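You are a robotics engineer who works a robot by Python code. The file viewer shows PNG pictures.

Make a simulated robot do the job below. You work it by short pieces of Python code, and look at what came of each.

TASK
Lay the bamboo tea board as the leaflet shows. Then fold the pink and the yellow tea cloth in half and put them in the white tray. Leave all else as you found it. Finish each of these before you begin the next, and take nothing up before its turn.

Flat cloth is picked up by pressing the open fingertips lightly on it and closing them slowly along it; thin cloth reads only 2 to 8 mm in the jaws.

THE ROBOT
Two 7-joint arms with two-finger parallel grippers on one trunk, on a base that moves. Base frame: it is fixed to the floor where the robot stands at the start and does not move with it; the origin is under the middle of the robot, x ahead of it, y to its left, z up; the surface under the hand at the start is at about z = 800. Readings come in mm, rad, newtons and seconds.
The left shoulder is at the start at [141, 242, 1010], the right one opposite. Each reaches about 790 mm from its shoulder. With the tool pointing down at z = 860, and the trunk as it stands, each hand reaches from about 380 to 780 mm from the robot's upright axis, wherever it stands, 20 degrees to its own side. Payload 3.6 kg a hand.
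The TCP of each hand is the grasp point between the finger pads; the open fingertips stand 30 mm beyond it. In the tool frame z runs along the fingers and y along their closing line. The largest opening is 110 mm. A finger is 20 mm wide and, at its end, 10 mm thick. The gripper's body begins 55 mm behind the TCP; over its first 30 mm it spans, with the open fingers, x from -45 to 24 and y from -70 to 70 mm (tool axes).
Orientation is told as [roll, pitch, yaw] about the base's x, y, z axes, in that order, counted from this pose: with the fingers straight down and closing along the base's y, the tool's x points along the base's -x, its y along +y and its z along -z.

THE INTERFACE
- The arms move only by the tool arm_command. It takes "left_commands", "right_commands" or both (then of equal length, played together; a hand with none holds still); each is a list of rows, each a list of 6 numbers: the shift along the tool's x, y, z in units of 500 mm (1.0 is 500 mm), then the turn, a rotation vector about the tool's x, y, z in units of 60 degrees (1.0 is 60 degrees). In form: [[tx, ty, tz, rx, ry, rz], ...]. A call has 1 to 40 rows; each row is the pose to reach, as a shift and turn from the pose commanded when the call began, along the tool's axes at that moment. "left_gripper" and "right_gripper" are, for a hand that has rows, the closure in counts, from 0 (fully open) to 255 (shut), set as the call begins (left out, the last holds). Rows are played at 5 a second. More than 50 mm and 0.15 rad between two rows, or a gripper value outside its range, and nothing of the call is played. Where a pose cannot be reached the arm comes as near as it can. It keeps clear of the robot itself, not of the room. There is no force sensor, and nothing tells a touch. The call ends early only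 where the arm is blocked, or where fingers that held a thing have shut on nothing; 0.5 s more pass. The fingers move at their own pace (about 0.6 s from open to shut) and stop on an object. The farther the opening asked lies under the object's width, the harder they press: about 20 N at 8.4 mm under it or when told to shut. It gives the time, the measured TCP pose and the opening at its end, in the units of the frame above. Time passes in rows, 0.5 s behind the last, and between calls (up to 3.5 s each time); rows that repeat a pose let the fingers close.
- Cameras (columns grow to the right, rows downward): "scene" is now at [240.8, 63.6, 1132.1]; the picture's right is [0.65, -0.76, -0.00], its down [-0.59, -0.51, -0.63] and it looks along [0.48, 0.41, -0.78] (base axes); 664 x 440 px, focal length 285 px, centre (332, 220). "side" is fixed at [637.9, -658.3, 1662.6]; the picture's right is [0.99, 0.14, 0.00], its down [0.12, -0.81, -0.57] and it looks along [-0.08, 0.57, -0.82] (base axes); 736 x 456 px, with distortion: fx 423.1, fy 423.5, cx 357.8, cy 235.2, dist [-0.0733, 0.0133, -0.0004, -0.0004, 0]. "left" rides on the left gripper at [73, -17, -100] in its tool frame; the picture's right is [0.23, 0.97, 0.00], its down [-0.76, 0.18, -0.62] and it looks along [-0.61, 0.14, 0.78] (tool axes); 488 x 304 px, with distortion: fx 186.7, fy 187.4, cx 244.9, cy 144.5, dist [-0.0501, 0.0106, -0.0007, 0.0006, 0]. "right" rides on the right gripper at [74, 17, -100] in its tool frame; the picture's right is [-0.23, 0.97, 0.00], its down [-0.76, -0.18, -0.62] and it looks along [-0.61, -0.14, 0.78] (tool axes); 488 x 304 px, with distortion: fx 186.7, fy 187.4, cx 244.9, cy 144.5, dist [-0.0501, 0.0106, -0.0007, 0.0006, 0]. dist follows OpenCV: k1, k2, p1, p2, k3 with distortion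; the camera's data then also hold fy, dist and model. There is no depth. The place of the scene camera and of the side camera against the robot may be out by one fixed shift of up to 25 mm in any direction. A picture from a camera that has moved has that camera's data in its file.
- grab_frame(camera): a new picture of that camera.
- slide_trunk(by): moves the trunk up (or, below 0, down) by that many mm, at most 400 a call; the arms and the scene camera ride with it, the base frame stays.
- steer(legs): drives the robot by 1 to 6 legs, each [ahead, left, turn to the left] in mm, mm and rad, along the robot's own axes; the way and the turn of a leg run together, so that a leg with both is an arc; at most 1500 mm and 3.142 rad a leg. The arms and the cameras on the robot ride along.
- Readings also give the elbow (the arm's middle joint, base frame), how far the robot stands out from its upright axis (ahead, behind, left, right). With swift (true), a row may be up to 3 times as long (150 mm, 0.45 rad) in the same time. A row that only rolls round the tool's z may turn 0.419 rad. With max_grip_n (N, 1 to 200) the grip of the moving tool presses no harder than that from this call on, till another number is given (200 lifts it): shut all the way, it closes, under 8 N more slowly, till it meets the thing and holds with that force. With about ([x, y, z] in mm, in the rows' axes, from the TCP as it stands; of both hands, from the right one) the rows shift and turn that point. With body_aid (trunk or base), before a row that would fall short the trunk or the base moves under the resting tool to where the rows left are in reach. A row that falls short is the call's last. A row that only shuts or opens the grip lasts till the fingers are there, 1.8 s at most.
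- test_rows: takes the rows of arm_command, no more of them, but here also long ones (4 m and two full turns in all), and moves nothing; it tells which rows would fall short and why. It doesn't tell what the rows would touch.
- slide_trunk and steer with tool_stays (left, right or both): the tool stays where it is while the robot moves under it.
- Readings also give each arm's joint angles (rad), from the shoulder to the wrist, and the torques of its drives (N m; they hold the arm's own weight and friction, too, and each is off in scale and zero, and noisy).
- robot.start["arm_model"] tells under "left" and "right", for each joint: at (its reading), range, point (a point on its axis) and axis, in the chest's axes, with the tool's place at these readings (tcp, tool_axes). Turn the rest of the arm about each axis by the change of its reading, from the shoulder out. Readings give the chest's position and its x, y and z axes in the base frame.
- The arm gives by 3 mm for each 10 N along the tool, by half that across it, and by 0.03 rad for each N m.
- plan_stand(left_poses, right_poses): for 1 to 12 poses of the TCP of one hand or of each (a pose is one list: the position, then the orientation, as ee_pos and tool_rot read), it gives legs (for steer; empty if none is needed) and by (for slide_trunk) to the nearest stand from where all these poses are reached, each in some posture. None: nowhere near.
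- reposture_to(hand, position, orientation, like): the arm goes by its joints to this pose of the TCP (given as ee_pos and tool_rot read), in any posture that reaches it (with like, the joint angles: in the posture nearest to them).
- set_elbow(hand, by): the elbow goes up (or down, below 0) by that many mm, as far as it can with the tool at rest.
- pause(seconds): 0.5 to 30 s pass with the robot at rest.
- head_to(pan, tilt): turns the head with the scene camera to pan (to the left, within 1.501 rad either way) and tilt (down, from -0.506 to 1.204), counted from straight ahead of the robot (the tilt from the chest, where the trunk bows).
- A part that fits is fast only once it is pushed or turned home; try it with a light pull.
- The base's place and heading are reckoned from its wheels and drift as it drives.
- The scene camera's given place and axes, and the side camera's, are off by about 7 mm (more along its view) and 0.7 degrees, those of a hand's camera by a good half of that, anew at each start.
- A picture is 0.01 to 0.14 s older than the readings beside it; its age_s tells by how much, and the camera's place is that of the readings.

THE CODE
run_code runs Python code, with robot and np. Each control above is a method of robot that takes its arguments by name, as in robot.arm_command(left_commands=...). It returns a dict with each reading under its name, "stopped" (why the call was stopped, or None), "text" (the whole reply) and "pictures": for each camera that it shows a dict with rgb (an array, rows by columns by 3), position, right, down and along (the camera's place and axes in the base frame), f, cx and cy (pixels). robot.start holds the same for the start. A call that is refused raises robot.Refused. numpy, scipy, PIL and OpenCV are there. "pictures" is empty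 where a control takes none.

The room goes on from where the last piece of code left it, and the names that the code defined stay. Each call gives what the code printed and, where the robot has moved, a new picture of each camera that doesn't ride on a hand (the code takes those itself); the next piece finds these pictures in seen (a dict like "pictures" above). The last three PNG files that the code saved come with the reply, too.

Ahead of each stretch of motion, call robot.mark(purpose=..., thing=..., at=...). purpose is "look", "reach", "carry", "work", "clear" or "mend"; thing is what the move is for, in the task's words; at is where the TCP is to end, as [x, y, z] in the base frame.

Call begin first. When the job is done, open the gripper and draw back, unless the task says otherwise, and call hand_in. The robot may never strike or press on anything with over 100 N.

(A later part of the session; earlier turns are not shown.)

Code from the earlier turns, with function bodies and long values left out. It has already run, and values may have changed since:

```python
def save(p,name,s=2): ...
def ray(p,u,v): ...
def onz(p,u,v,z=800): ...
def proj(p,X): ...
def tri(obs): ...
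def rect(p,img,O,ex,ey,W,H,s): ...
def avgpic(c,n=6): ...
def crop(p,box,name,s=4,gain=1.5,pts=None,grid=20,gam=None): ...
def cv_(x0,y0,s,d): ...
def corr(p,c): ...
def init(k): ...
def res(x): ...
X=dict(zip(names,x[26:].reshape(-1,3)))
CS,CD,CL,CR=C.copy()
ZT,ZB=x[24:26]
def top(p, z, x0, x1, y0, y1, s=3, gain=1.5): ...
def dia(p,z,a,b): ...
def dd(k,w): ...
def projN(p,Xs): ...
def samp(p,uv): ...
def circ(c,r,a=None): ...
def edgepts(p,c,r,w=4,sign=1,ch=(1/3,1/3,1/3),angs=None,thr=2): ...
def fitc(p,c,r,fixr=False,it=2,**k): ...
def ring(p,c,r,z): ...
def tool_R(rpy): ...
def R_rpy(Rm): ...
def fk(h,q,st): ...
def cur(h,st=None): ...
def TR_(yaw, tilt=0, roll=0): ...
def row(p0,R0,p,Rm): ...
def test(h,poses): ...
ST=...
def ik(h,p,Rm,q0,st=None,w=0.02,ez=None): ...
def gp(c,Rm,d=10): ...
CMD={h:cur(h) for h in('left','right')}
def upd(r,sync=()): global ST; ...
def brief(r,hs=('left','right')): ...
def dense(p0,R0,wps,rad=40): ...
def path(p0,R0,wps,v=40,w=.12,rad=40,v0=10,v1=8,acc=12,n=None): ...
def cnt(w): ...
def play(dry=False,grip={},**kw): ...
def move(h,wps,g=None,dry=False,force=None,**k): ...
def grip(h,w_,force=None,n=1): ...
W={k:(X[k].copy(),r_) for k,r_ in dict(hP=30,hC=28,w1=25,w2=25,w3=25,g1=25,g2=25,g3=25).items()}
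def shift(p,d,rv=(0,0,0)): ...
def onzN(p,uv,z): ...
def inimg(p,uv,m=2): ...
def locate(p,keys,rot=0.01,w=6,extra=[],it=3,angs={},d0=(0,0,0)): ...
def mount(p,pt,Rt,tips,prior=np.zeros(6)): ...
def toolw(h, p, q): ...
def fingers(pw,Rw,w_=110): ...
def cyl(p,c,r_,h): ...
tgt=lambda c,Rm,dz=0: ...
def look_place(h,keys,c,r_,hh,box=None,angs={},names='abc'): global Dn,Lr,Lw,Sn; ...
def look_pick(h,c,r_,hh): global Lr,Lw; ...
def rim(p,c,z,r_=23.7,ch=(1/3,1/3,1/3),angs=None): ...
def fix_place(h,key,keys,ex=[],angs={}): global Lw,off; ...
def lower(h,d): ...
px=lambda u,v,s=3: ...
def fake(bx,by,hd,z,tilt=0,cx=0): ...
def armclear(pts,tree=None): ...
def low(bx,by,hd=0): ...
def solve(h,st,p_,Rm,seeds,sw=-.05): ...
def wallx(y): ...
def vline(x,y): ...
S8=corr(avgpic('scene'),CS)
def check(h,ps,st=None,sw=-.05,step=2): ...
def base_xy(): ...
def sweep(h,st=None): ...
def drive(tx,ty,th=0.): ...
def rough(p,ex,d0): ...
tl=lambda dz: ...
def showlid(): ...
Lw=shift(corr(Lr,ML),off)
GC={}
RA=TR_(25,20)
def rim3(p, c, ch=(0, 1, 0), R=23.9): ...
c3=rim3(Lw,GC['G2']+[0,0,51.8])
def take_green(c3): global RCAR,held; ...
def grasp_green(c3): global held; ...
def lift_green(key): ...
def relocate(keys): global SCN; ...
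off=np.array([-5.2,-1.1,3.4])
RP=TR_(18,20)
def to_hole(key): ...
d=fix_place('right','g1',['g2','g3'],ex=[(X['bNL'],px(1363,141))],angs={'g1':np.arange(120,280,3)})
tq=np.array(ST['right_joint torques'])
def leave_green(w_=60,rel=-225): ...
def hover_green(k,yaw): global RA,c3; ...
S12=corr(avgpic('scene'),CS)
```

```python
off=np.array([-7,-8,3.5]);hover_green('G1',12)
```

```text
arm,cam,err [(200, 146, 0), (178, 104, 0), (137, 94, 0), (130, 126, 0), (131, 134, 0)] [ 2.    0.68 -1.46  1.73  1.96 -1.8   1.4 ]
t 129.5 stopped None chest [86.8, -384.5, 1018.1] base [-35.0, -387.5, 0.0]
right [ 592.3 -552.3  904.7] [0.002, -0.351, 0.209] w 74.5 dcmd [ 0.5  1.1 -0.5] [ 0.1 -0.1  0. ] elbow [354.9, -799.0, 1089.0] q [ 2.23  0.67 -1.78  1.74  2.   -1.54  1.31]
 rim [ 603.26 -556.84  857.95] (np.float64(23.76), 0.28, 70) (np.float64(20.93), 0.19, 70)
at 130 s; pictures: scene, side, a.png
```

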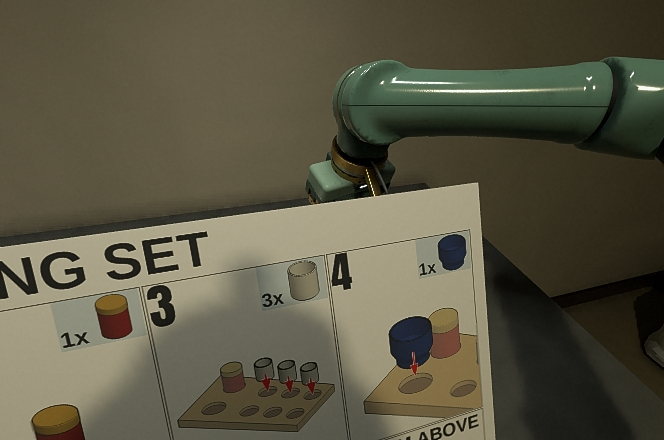

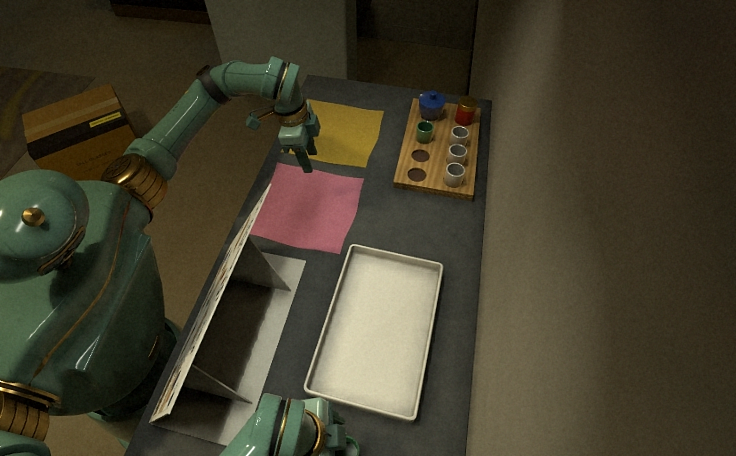

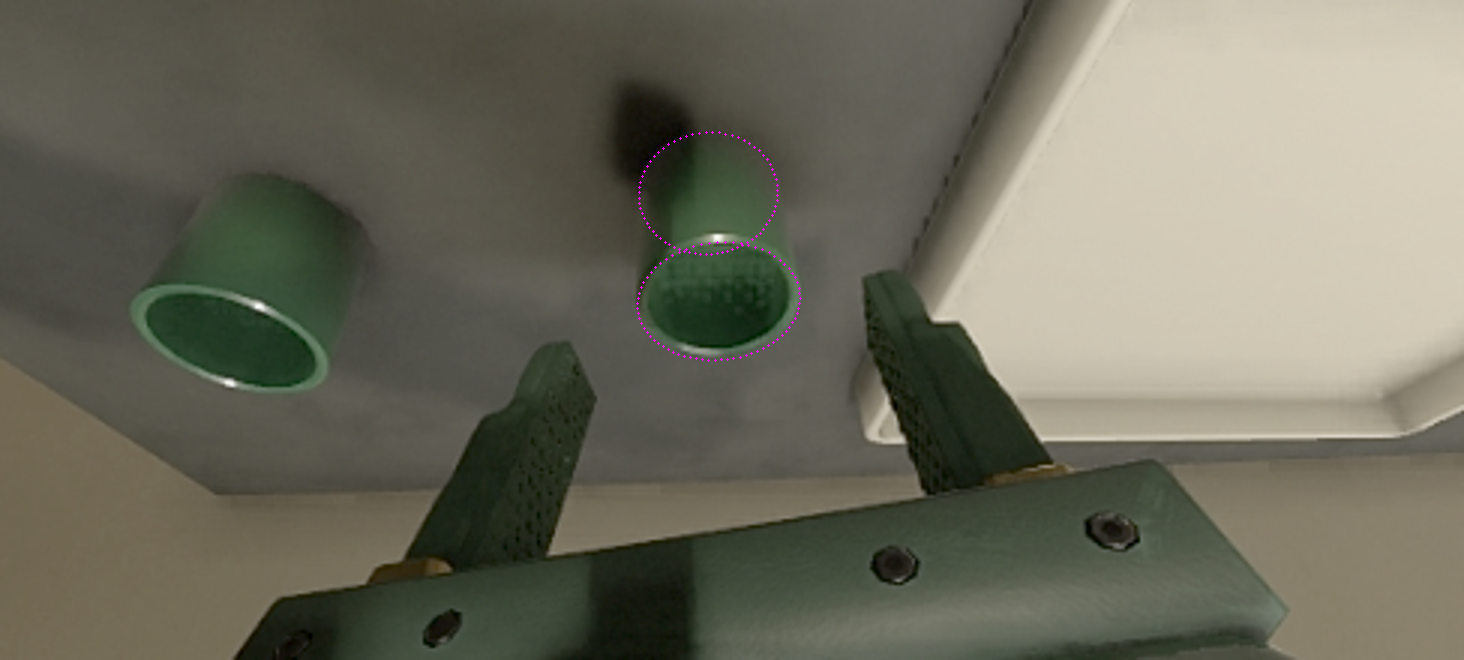

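```python
grasp_green(c3);pw,Rw=cur('right');h3=Rw.T@(c3-[0,0,51.8]-pw-off);print('h3',h3)
held=h3*[1,0,1]+[-.5,-.5,.5];zpick=pw[2]
s=lift_green('g2');assert s>90
r=drive(30,345)
sc=relocate(['g2','g3']);print(sc)
```

```text
t 130.8 stopped None chest [86.8, -384.5, 1018.1] base [-35.0, -387.5, 0.0]
right [ 607.1 -549.   853.7] [0.002, -0.351, 0.209] w 74.5 dcmd [ 0.2  0.5 -0.3] [ 0.1 -0.1  0. ] elbow [366.9, -791.0, 1059.9] q [ 2.12  0.65 -1.79  1.69  1.87 -1.45  1.28]
t 131.9 stopped None chest [86.8, -384.5, 1018.1] base [-35.0, -387.5, 0.0]
right [ 606.6 -548.6  853.5] [0.002, -0.347, 0.209] w 47.6 dcmd [-0.3  0.9 -0.5] [0.1 0.1 0. ] elbow [366.9, -791.0, 1059.9] q [ 2.12  0.64 -1.79  1.69  1.88 -1.45  1.29]
 rim [ 607.29 -555.88  855.77] (np.float64(23.21), 0.31, 62) (np.float64(21.48), 0.13, 72)
held [13.97 -1.09 49.02] [13.97 -1.09 49.02]
h3 [13.97 -1.09 49.02]
arm,cam,err [(140, 166, 0), (140, 139, 0), (167, 112, 0), (199, 131, 0), (202, 152, 0), (202, 152, 0)] [ 2.58  0.7  -1.66  1.45  2.56 -2.02  1.14]
t 134.1 stopped None chest [86.9, -384.6, 1018.0] base [-35.0, -387.5, 0.0]
right [ 569.7 -608.6 1109.9] [0.002, -0.349, 0.314] w 47.6 dcmd [ 0.4  0.9 -0.1] [0.1 0.  0. ] elbow [308.0, -804.0, 1171.8] q [ 2.6   0.69 -1.69  1.45  2.56 -2.    1.13]
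sweep 108.0
t 138.4 stopped None chest [154.1, 333.4, 1018.3] base [34.6, 332.1, -0.007]
left [501.5 734.9 984.9] [0.0, -0.178, 0.007] w 44.8 dcmd [0. 0. 0.] [0. 0. 0.] elbow [251.0, 877.0, 1041.8] q [ 2.21  1.4  -1.35  2.01  2.64 -2.39  1.56]
right [ 635.8  107.6 1109.7] [0.0, -0.349, 0.309] w 47.6 dcmd [0. 0. 0.] [0. 0. 0.] elbow [372.9, -87.1, 1172.1] q [ 2.6   0.69 -1.69  1.45  2.56 -2.    1.13]
scene (array([2.15, 9.64, 2.54]), array([-0.01,  0.49, -0.03]), 0.16)
[-0.72  9.42 -0.73]
at 138 s; pictures: scene, side, a.png, b.png
```

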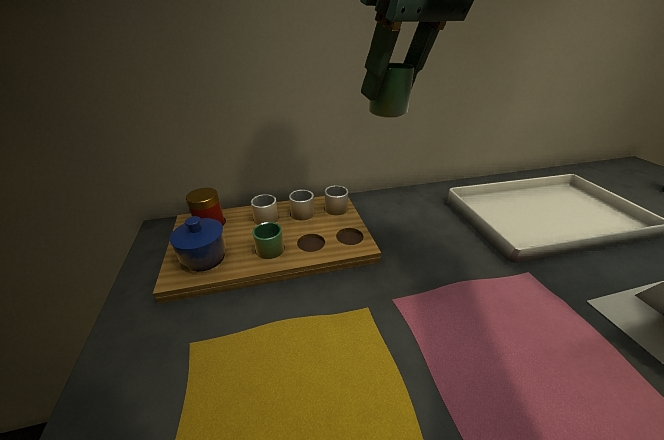

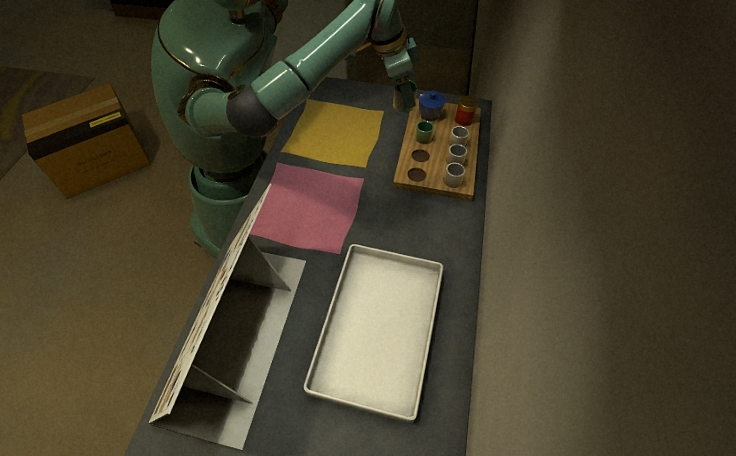

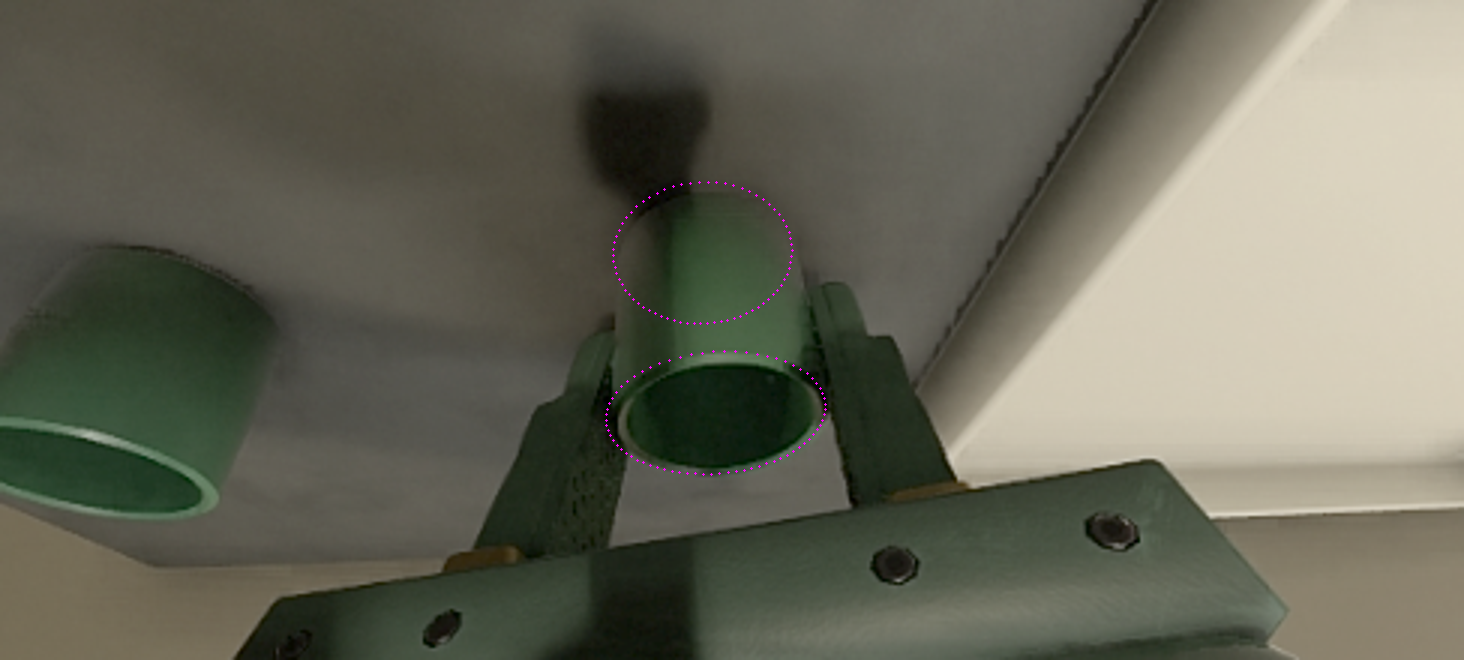

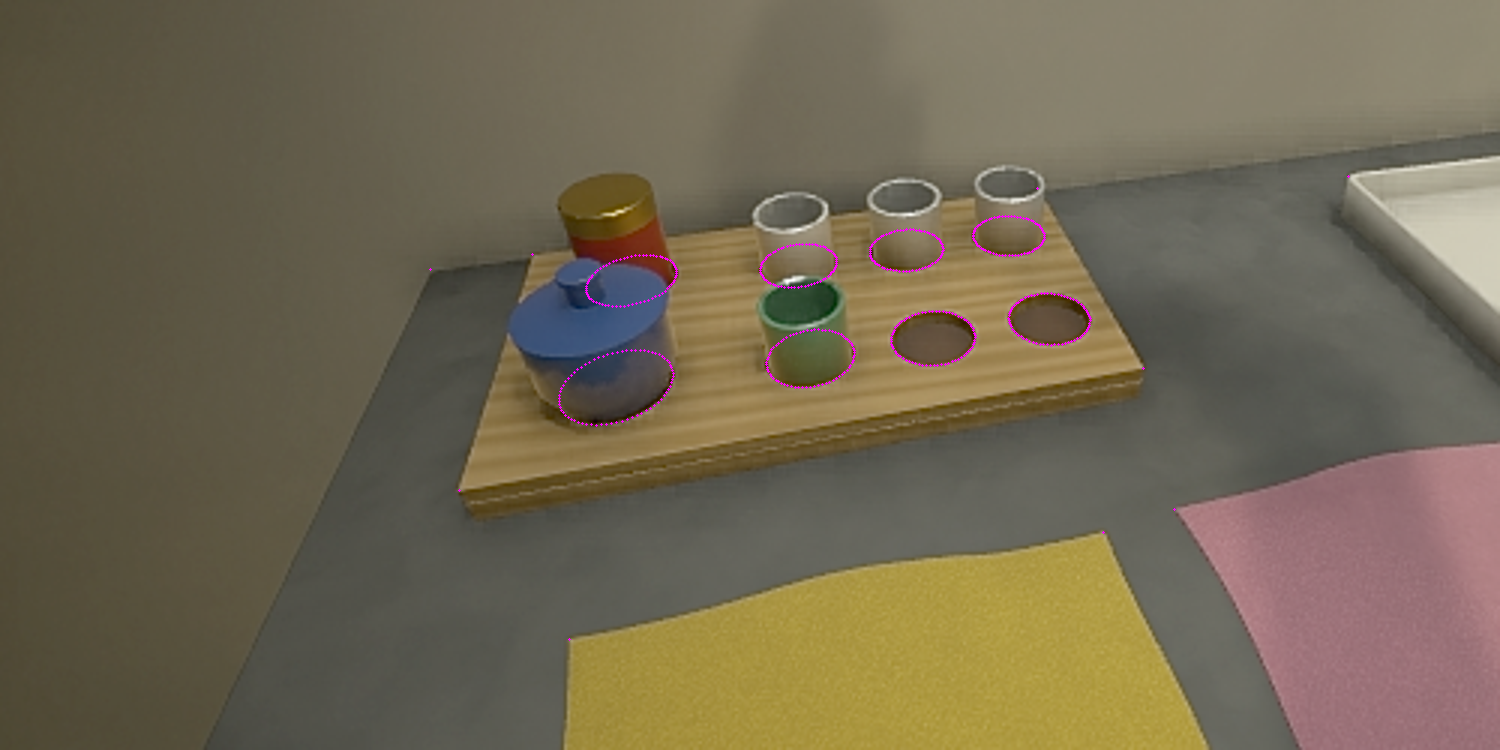

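```python
held=np.array([13.2,-.3,50.3]);off=np.array([-5,1.2,3.2]);RP=TR_(12,20)
to_hole('g2')
```

```text
arm,cam,err [(107, 301, 0), (100, 324, 0), (114, 366, 0), (127, 397, 0), (132, 408, 0), (132, 408, 0)] [ 2.    0.52 -1.53  1.53  1.91 -1.7   1.33]
t 140.6 stopped None chest [154.1, 333.2, 1018.3] base [34.6, 332.1, -0.007]
right [695.3 201.3 886.5] [0.005, -0.349, 0.208] w 47.6 dcmd [ 0.4 -0.1 -0.4] [0.3 0.1 0. ] elbow [448.9, -39.1, 1075.1] q [ 2.15  0.52 -1.75  1.54  1.97 -1.51  1.27]
bottom [695.   203.44 837.92] hole [694.69 203.34 829.36]
at 141 s; pictures: scene, side, a.png, b.png
```

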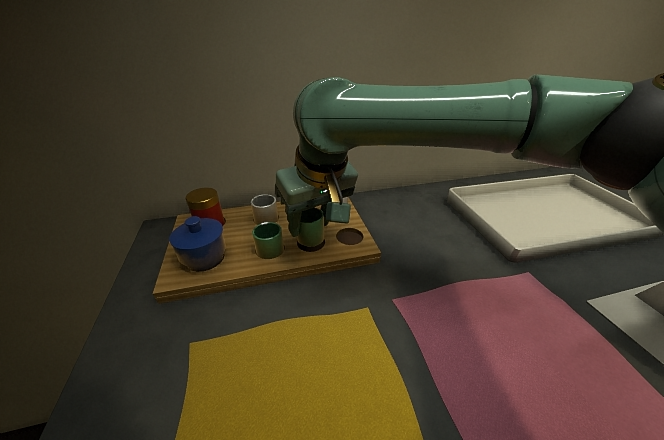

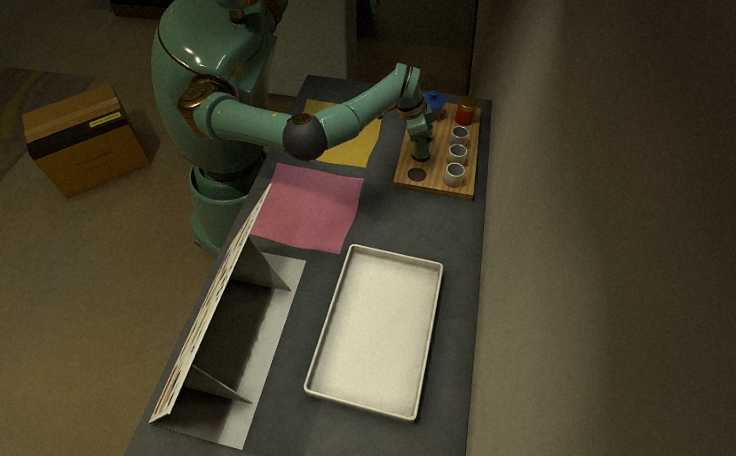

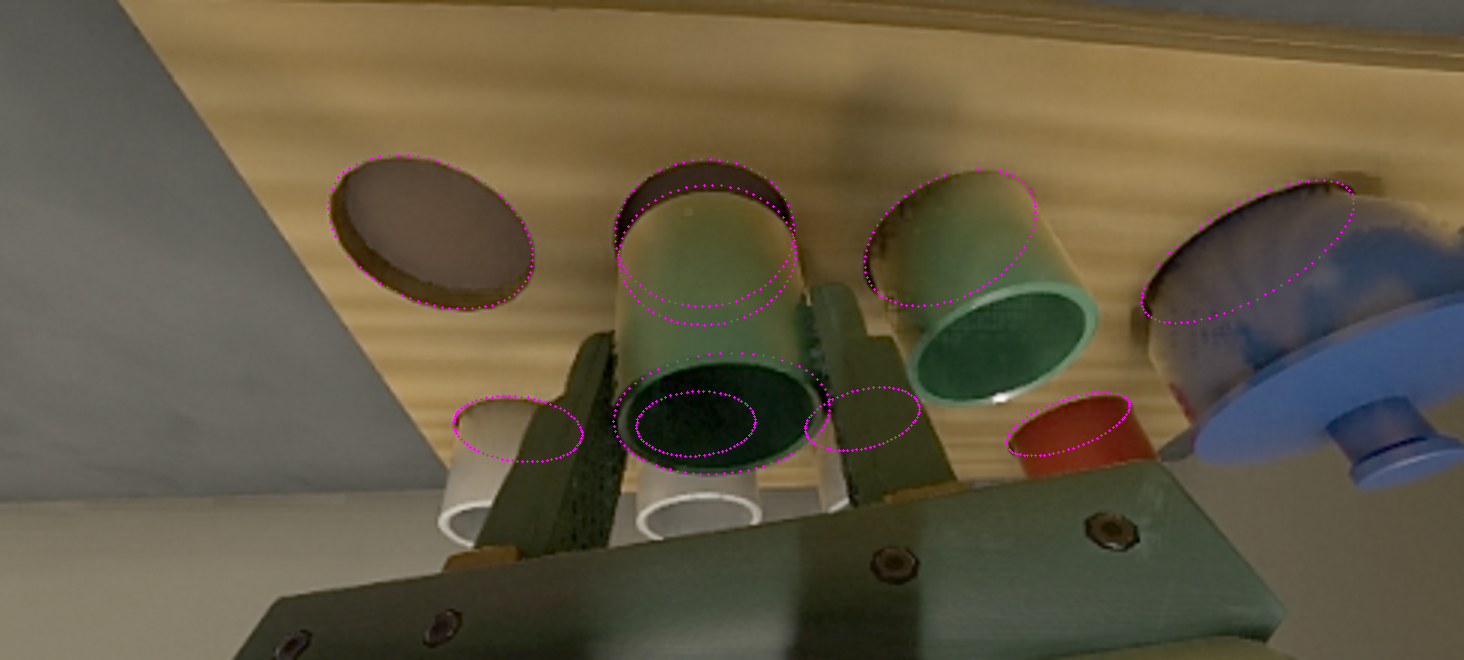

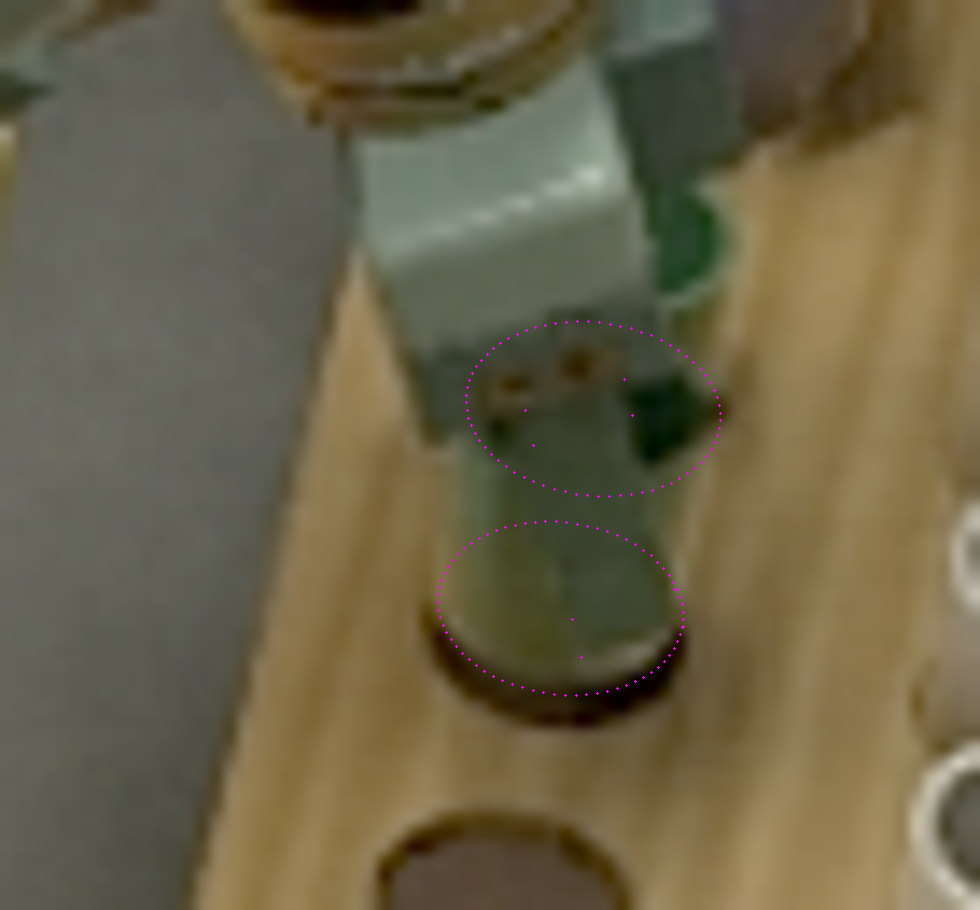

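```python
tq=np.array(ST['right_joint torques'])
lower('right',np.array([0,0,zpick+13.9-cur('right')[0][2]]));print(np.array(ST['right_joint torques'])-tq)
look_place('right',[],W['g2'][0],24,51.8)
```

```text
t 141.6 stopped None chest [154.2, 333.3, 1018.3] base [34.6, 332.1, -0.007]
right [695.  201.9 868.2] [0.005, -0.349, 0.208] w 47.6 dcmd [0.1 0.5 0.4] [0.3 0.1 0. ] elbow [451.0, -38.7, 1065.0] q [ 2.12  0.52 -1.76  1.55  1.93 -1.48  1.27]
[-0.45  0.17 -0.15  0.23 -0.07  0.07  0.06]
bottom [694.7  204.04 819.62] hole [694.69 203.34 829.36]
at 142 s; pictures: scene, side, a.png, b.png
```

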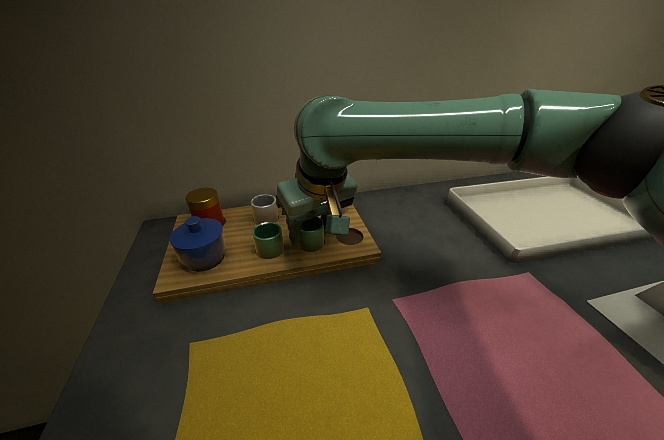

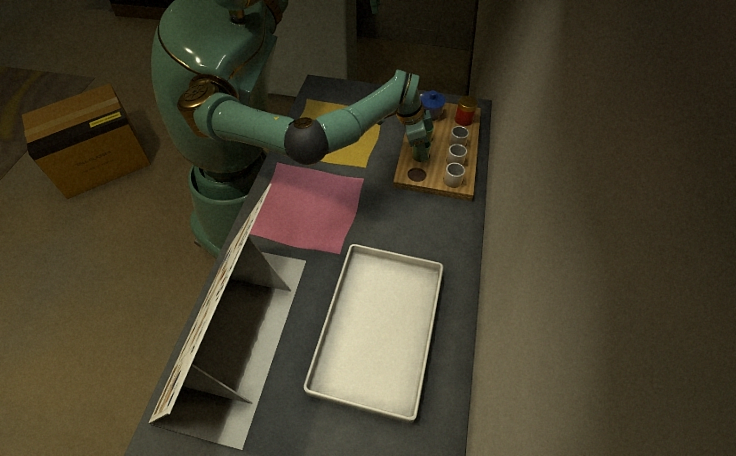

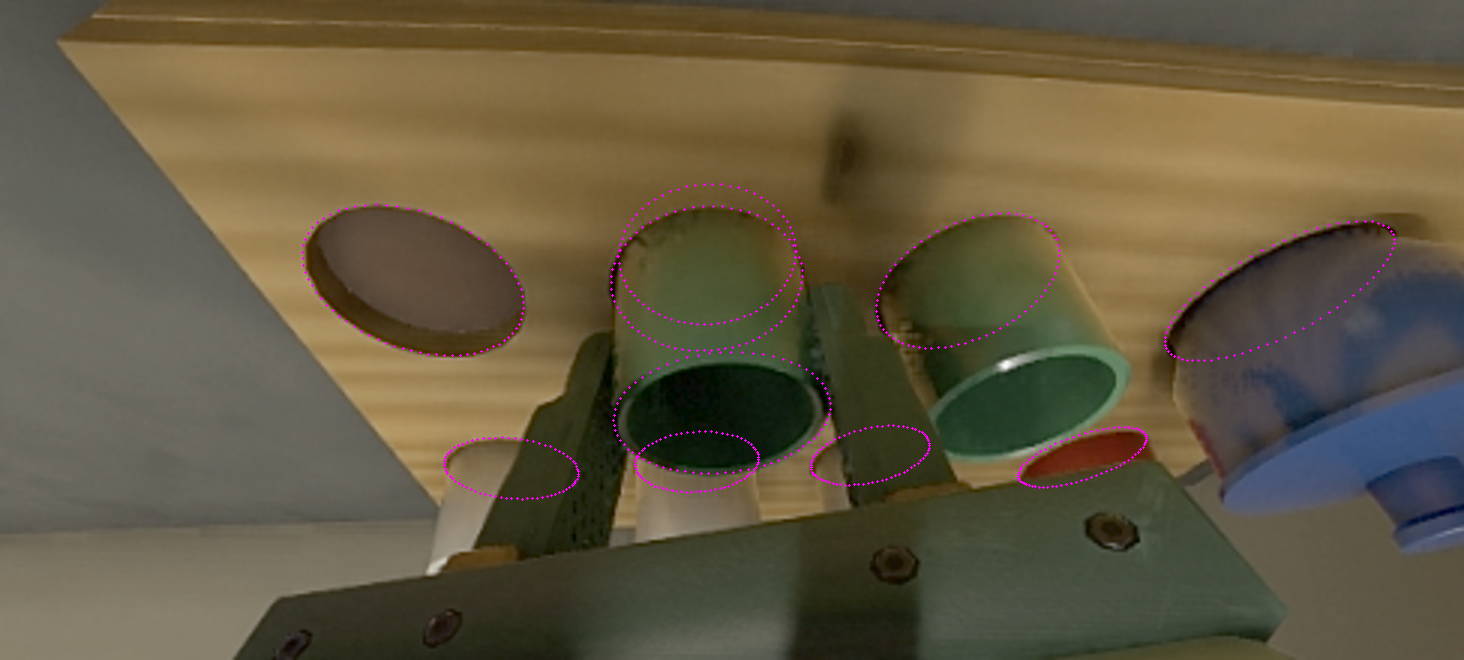

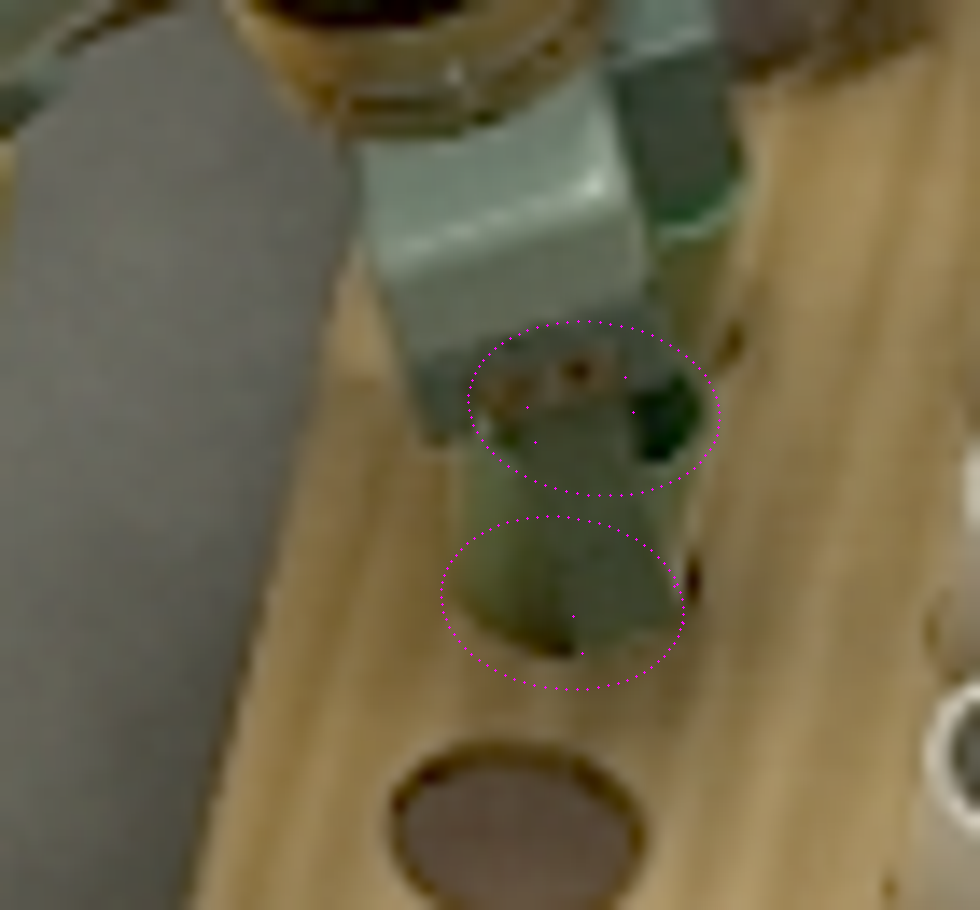

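```python
leave_green(57,rel=-250)
robot.mark(purpose="reach",thing="green cup",at=[570,-630,1115])
r=drive(-35,-375)
S12=corr(avgpic('scene'),CS);print(proj(S12,[372.6,-574.5,1070])+[3,-.5],base_xy())
crop(S12,(440,150,520,220),'b.png',8,gam=.6,grid=10)
assert abs(base_xy()[1]+375)<25
off=np.array([-6,-8,3.5]);hover_green('G3',5)
```

```text
t 142.1 stopped None chest [154.1, 333.3, 1018.3] base [34.6, 332.1, -0.007]
right [695.2 200.7 868.4] [0.005, -0.349, 0.208] w 57.7 dcmd [ 0.3 -0.7  0.6] [0.3 0.1 0. ] elbow [451.2, -40.0, 1065.0] q [ 2.12  0.52 -1.76  1.54  1.93 -1.48  1.27]
arm,cam,err [(125, 407, 0), (115, 386, 0), (107, 345, 0), (115, 299, 0), (132, 280, 0), (135, 277, 0)] [ 2.66  0.72 -1.79  1.42  2.6  -1.96  0.99]
t 144.6 stopped None chest [154.2, 333.2, 1018.1] base [34.6, 332.1, -0.007]
right [ 636.7   83.8 1115.4] [0.002, -0.352, 0.349] w 57.7 dcmd [-0.  -0.   0.4] [ 0.2 -0.1  0. ] elbow [369.1, -97.1, 1165.9] q [ 2.59  0.73 -1.67  1.42  2.58 -2.04  1.06]
sweep 104.0
t 148.9 stopped None chest [83.4, -373.4, 1018.0] base [-41.0, -373.9, -0.0]
left [428.9  29.5 985.2] [0.002, -0.178, 0.011] w 44.8 dcmd [0. 0. 0.] [0. 0. 0.] elbow [177.8, 170.8, 1041.8] q [ 2.21  1.4  -1.35  2.01  2.64 -2.39  1.56]
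right [ 566.9 -621.  1115.2] [0.002, -0.353, 0.352] w 57.7 dcmd [0. 0. 0.] [0. 0. 0.] elbow [299.0, -803.0, 1165.9] q [ 2.59  0.74 -1.67  1.42  2.58 -2.04  1.06]
[488.2  177.14] [ -39.1  -373.38]
arm,cam,err [(203, 155, 0), (201, 138, 0), (202, 139, 0), (196, 163, 0), (196, 177, 0), (196, 177, 0)] [ 2.04  1.   -1.51  1.69  1.99 -1.73  1.14]
t 151.1 stopped None chest [83.5, -373.2, 1017.9] base [-41.0, -373.9, -0.0]
right [ 594.7 -694.8  904.5] [0.0, -0.346, 0.085] w 74.5 dcmd [ 0.2  0.6 -0.7] [-0.   0.2 -0.1] elbow [290.0, -860.9, 1060.8] q [ 2.19  0.99 -1.72  1.69  2.01 -1.61  1.1 ]
 rim [ 600.83 -711.19  857.84] (np.float64(23.78), 0.18, 70) (np.float64(20.92), 0.19, 72)
at 151 s; pictures: scene, side, b.png, a.png
```

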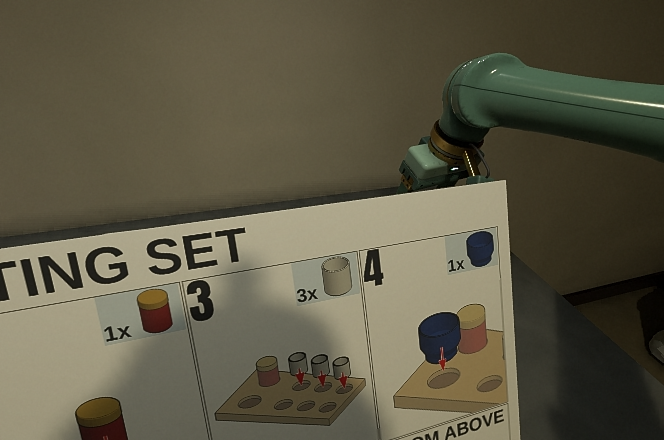

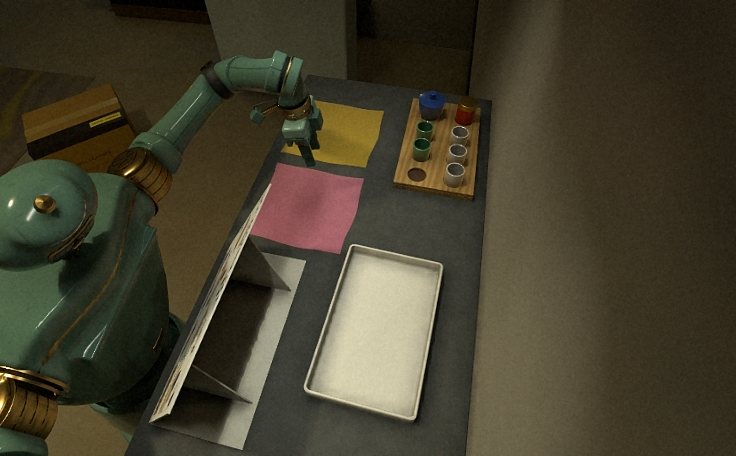

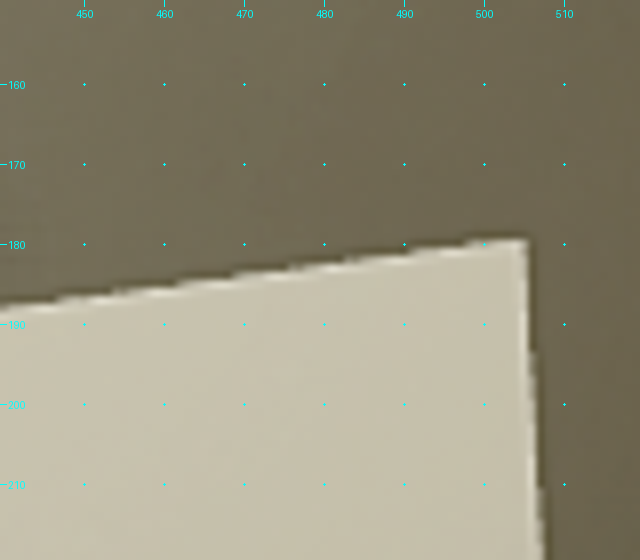

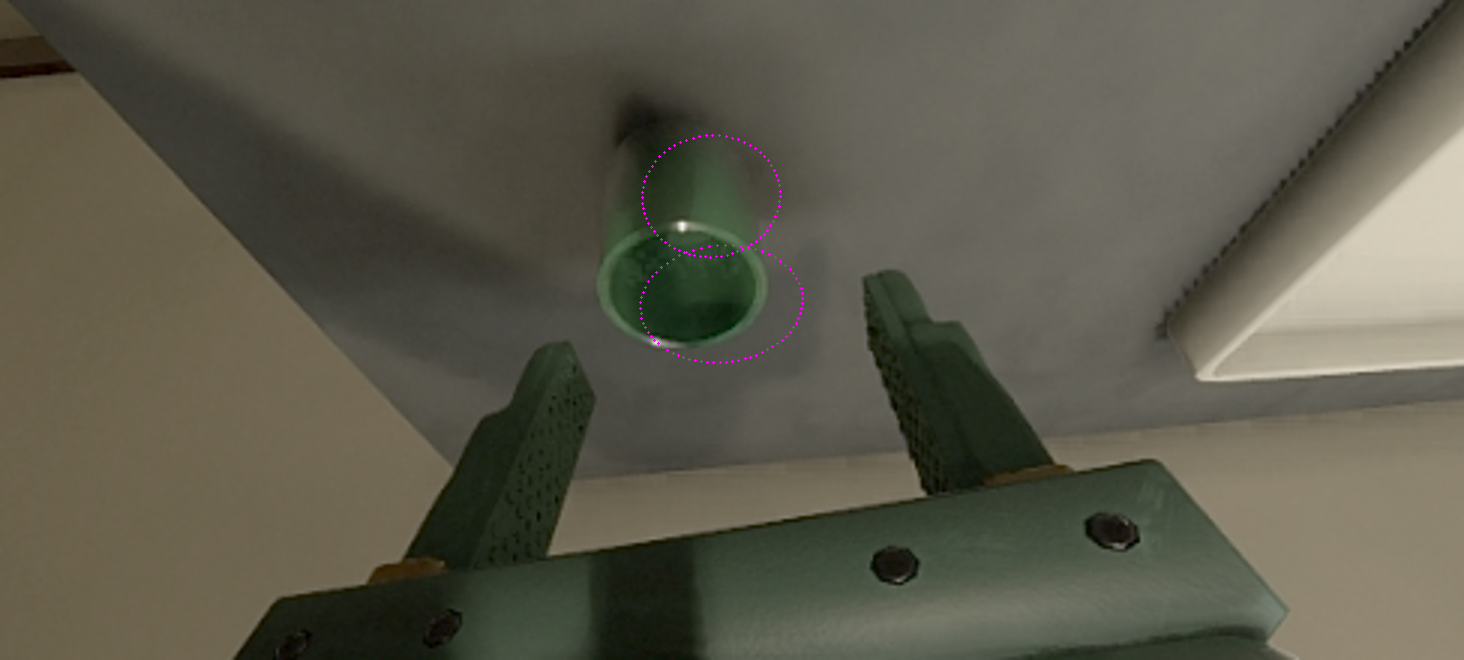

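```python
cc=c3-[0,0,51.8];PA=gp(cc+[0,0,42],RA)
robot.mark(purpose="reach",thing="green cup",at=(PA-off).round().tolist())
move('right',[(PA-off-RA[:,2]*38,RA,10),(PA-off,RA)],v=18)
r=grip('right',0,force=15);assert 45<r['right_gripper_width']<50
look_pick('right',cc,24,51.8)
pw,Rw=cur('right');h3=Rw.T@(cc-pw-off);print('h3',h3)
held=h3*[1,0,1]+[-.7,-.3,1.1];zpick=pw[2]
s=lift_green('g3');assert s>90
r=drive(26,375)
S=corr(avgpic('scene'),CS)
ex=[]
crop(S,(100,150,560,330),'b.png',3,gam=.6,grid=20,pts=np.vstack([ring(S,W[k][0],W[k][1],ZB) for k in W]+[projN(S,[X[k] for k in ['bNL','bNR','bFR','bFL','yFL','yFR','pFL','pFR','tBL','trFL']])]))
```

```text
t 152.2 stopped None chest [83.1, -373.1, 1019.0] base [-41.0, -373.9, -0.0]
right [ 603.5 -702.8  853.5] [0.0, -0.346, 0.085] w 74.5 dcmd [ 0.1  0.7 -0.4] [-0.   0.2 -0.1] elbow [292.9, -861.2, 1043.1] q [ 2.1   0.99 -1.76  1.66  1.9  -1.47  1.03]
t 153.4 stopped None chest [82.7, -373.1, 1019.1] base [-41.1, -373.9, -0.0]
right [ 603.1 -703.5  854.4] [-0.002, -0.351, 0.087] w 47.6 dcmd [-0.3 -0.   0.5] [-0.1 -0.1 -0.1] elbow [292.1, -861.9, 1041.9] q [ 2.1   1.   -1.76  1.67  1.89 -1.47  1.03]
h3 [14.31  0.08 49.98]
arm,cam,err [(206, 205, 0), (207, 185, 0), (206, 148, 0), (201, 131, 0), (197, 142, 0), (197, 146, 0)] [ 2.57  0.7  -1.66  1.45  2.55 -2.02  1.14]
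t 155.8 stopped None chest [83.8, -373.3, 1017.4] base [-41.1, -373.9, -0.0]
right [ 565.3 -597.8 1110.1] [-0.003, -0.347, 0.316] w 47.6 dcmd [0.1 0.3 0.1] [-0.2  0.1  0. ] elbow [305.2, -792.0, 1169.9] q [ 2.59  0.69 -1.68  1.45  2.56 -2.02  1.14]
sweep 110.0
t 160.2 stopped None chest [146.6, 359.0, 1017.6] base [19.0, 356.5, 0.003]
left [491.8 762.  985.1] [0.0, -0.178, 0.011] w 44.8 dcmd [0. 0. 0.] [0. 0. 0.] elbow [241.0, 903.0, 1042.0] q [ 2.22  1.4  -1.35  2.01  2.64 -2.39  1.56]
right [ 627.5  134.1 1109.9] [-0.002, -0.348, 0.314] w 47.6 dcmd [0. 0. 0.] [0. 0. 0.] elbow [367.9, -61.2, 1170.0] q [ 2.59  0.7  -1.68  1.45  2.56 -2.01  1.14]
at 160 s; pictures: scene, side, a.png, b.png
```

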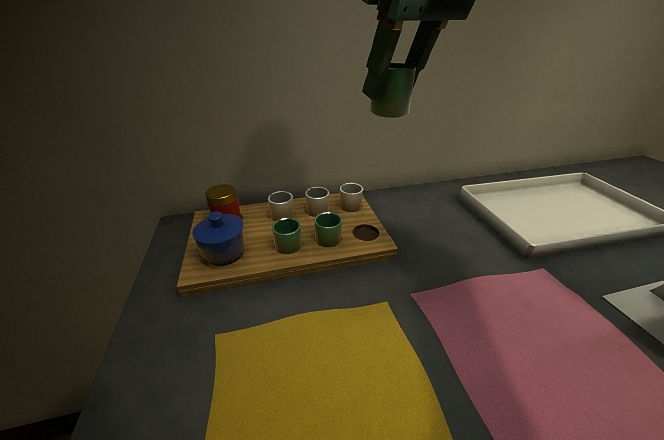

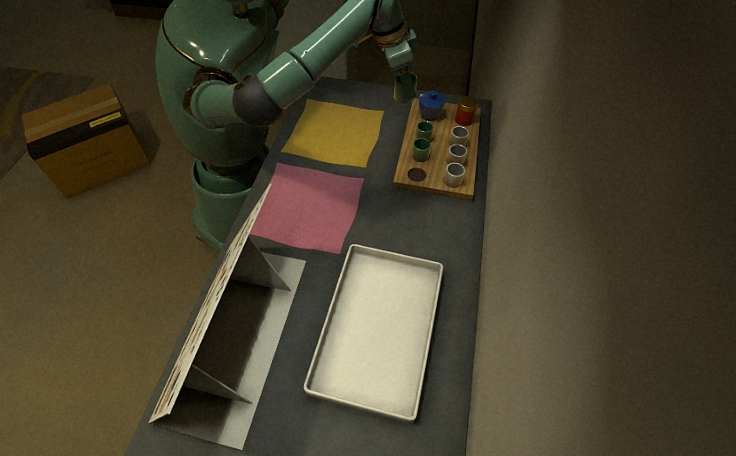

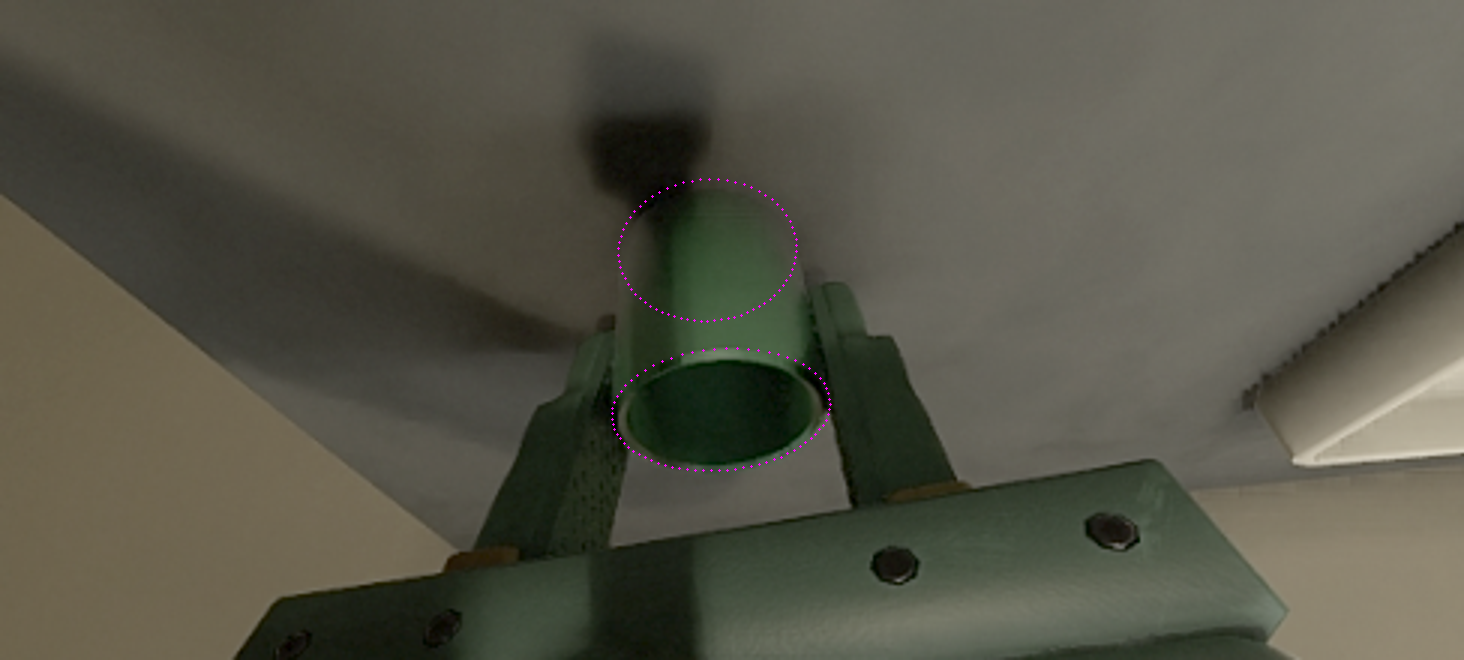

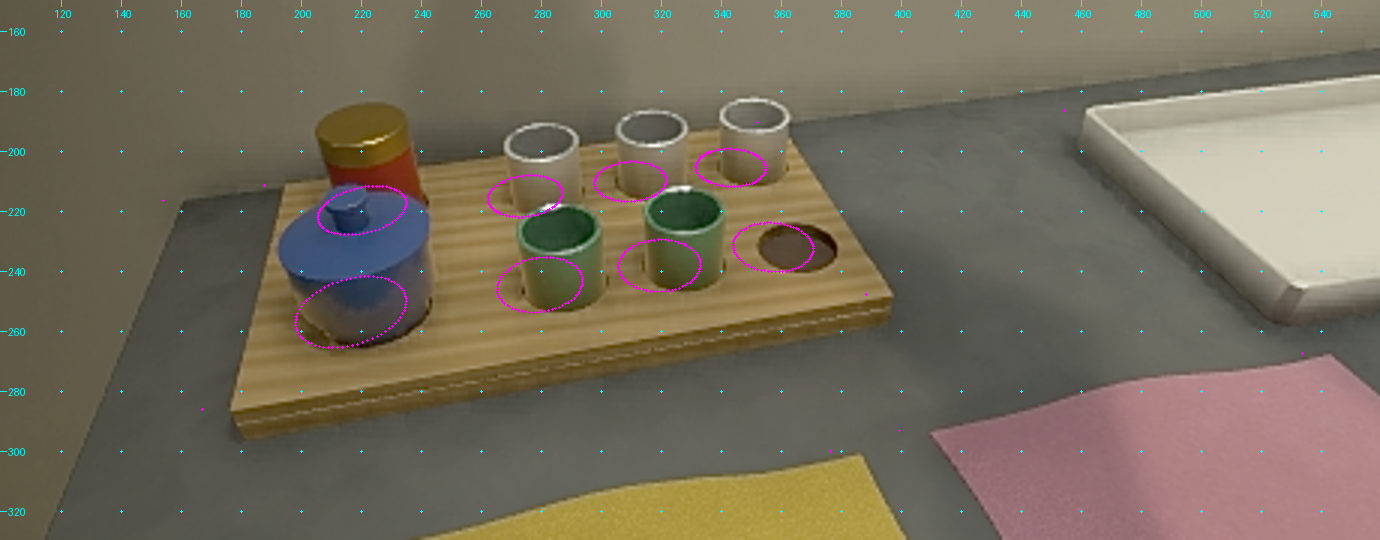

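```python
q3=lambda u,v:(100+u/3-.5,150+v/3-.5)
ex=[(X['bNL'],q3(231,411)),(X['bNR'],q3(893,294)),(X['bFL'],q3(285,184)),(X['tBL'],q3(184,201)),(X['yFR'],q3(862,455)),(X['pFL'],q3(930,433)),(X['pFR'],q3(1330,354)),(X['trFL'],q3(1088,110))]
d0=rough(S,ex,np.zeros(3));o=locate(S,['g3'],extra=ex,d0=d0,rot=.01);print(o[1:]);SCN=o[0]
sc=o[1]+np.cross(np.radians(o[2]),W['g3'][0]-S['position']);print(sc)
off=np.array([sc[0]-4.3,sc[1]-8,3.2]);RP=TR_(8,20);held=np.array([13.8,-.3,50.6])
wp=[(tgt(W['g3'][0],RP,100)+[-8,0,0],RP,55),(tgt(W['g3'][0],RP,19),RP)]
ps=path(*CMD['right'],wp);check('right',ps,sw=0.1)
```

```text
(array([ 7.85, 12.6 ,  1.64]), array([0.08, 0.31, 0.11]), 0.21)
[ 6.42 13.82 -0.71]
arm,cam,err [(139, 315, 0), (116, 311, 0), (93, 321, 0), (81, 335, 0), (79, 343, 0), (79, 343, 0)] [ 2.13  0.77 -1.7   1.62  1.96 -1.57  1.19]
at 160 s; pictures: none, as the robot has not moved
```

```python
RP=TR_(-4,20);to_hole('g3')
```

```text
arm,cam,err [(124, 316, 0), (104, 318, 0), (89, 336, 0), (86, 354, 0), (88, 365, 0), (88, 365, 0)] [ 2.02  0.74 -1.55  1.62  1.91 -1.75  1.5 ]
t 162.4 stopped None chest [146.7, 358.7, 1017.6] base [19.0, 356.5, 0.003]
right [682.5 125.4 886.7] [0.0, -0.353, -0.066] w 47.6 dcmd [ 0.5 -0.2 -0.7] [-0.  -0.2  0.2] elbow [406.9, -69.8, 1075.0] q [ 2.2   0.73 -1.81  1.63  1.95 -1.56  1.44]
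bottom [689.13 130.63 837.65] hole [688.43 130.78 829.36]
at 162 s; pictures: scene, side, a.png, b.png
```

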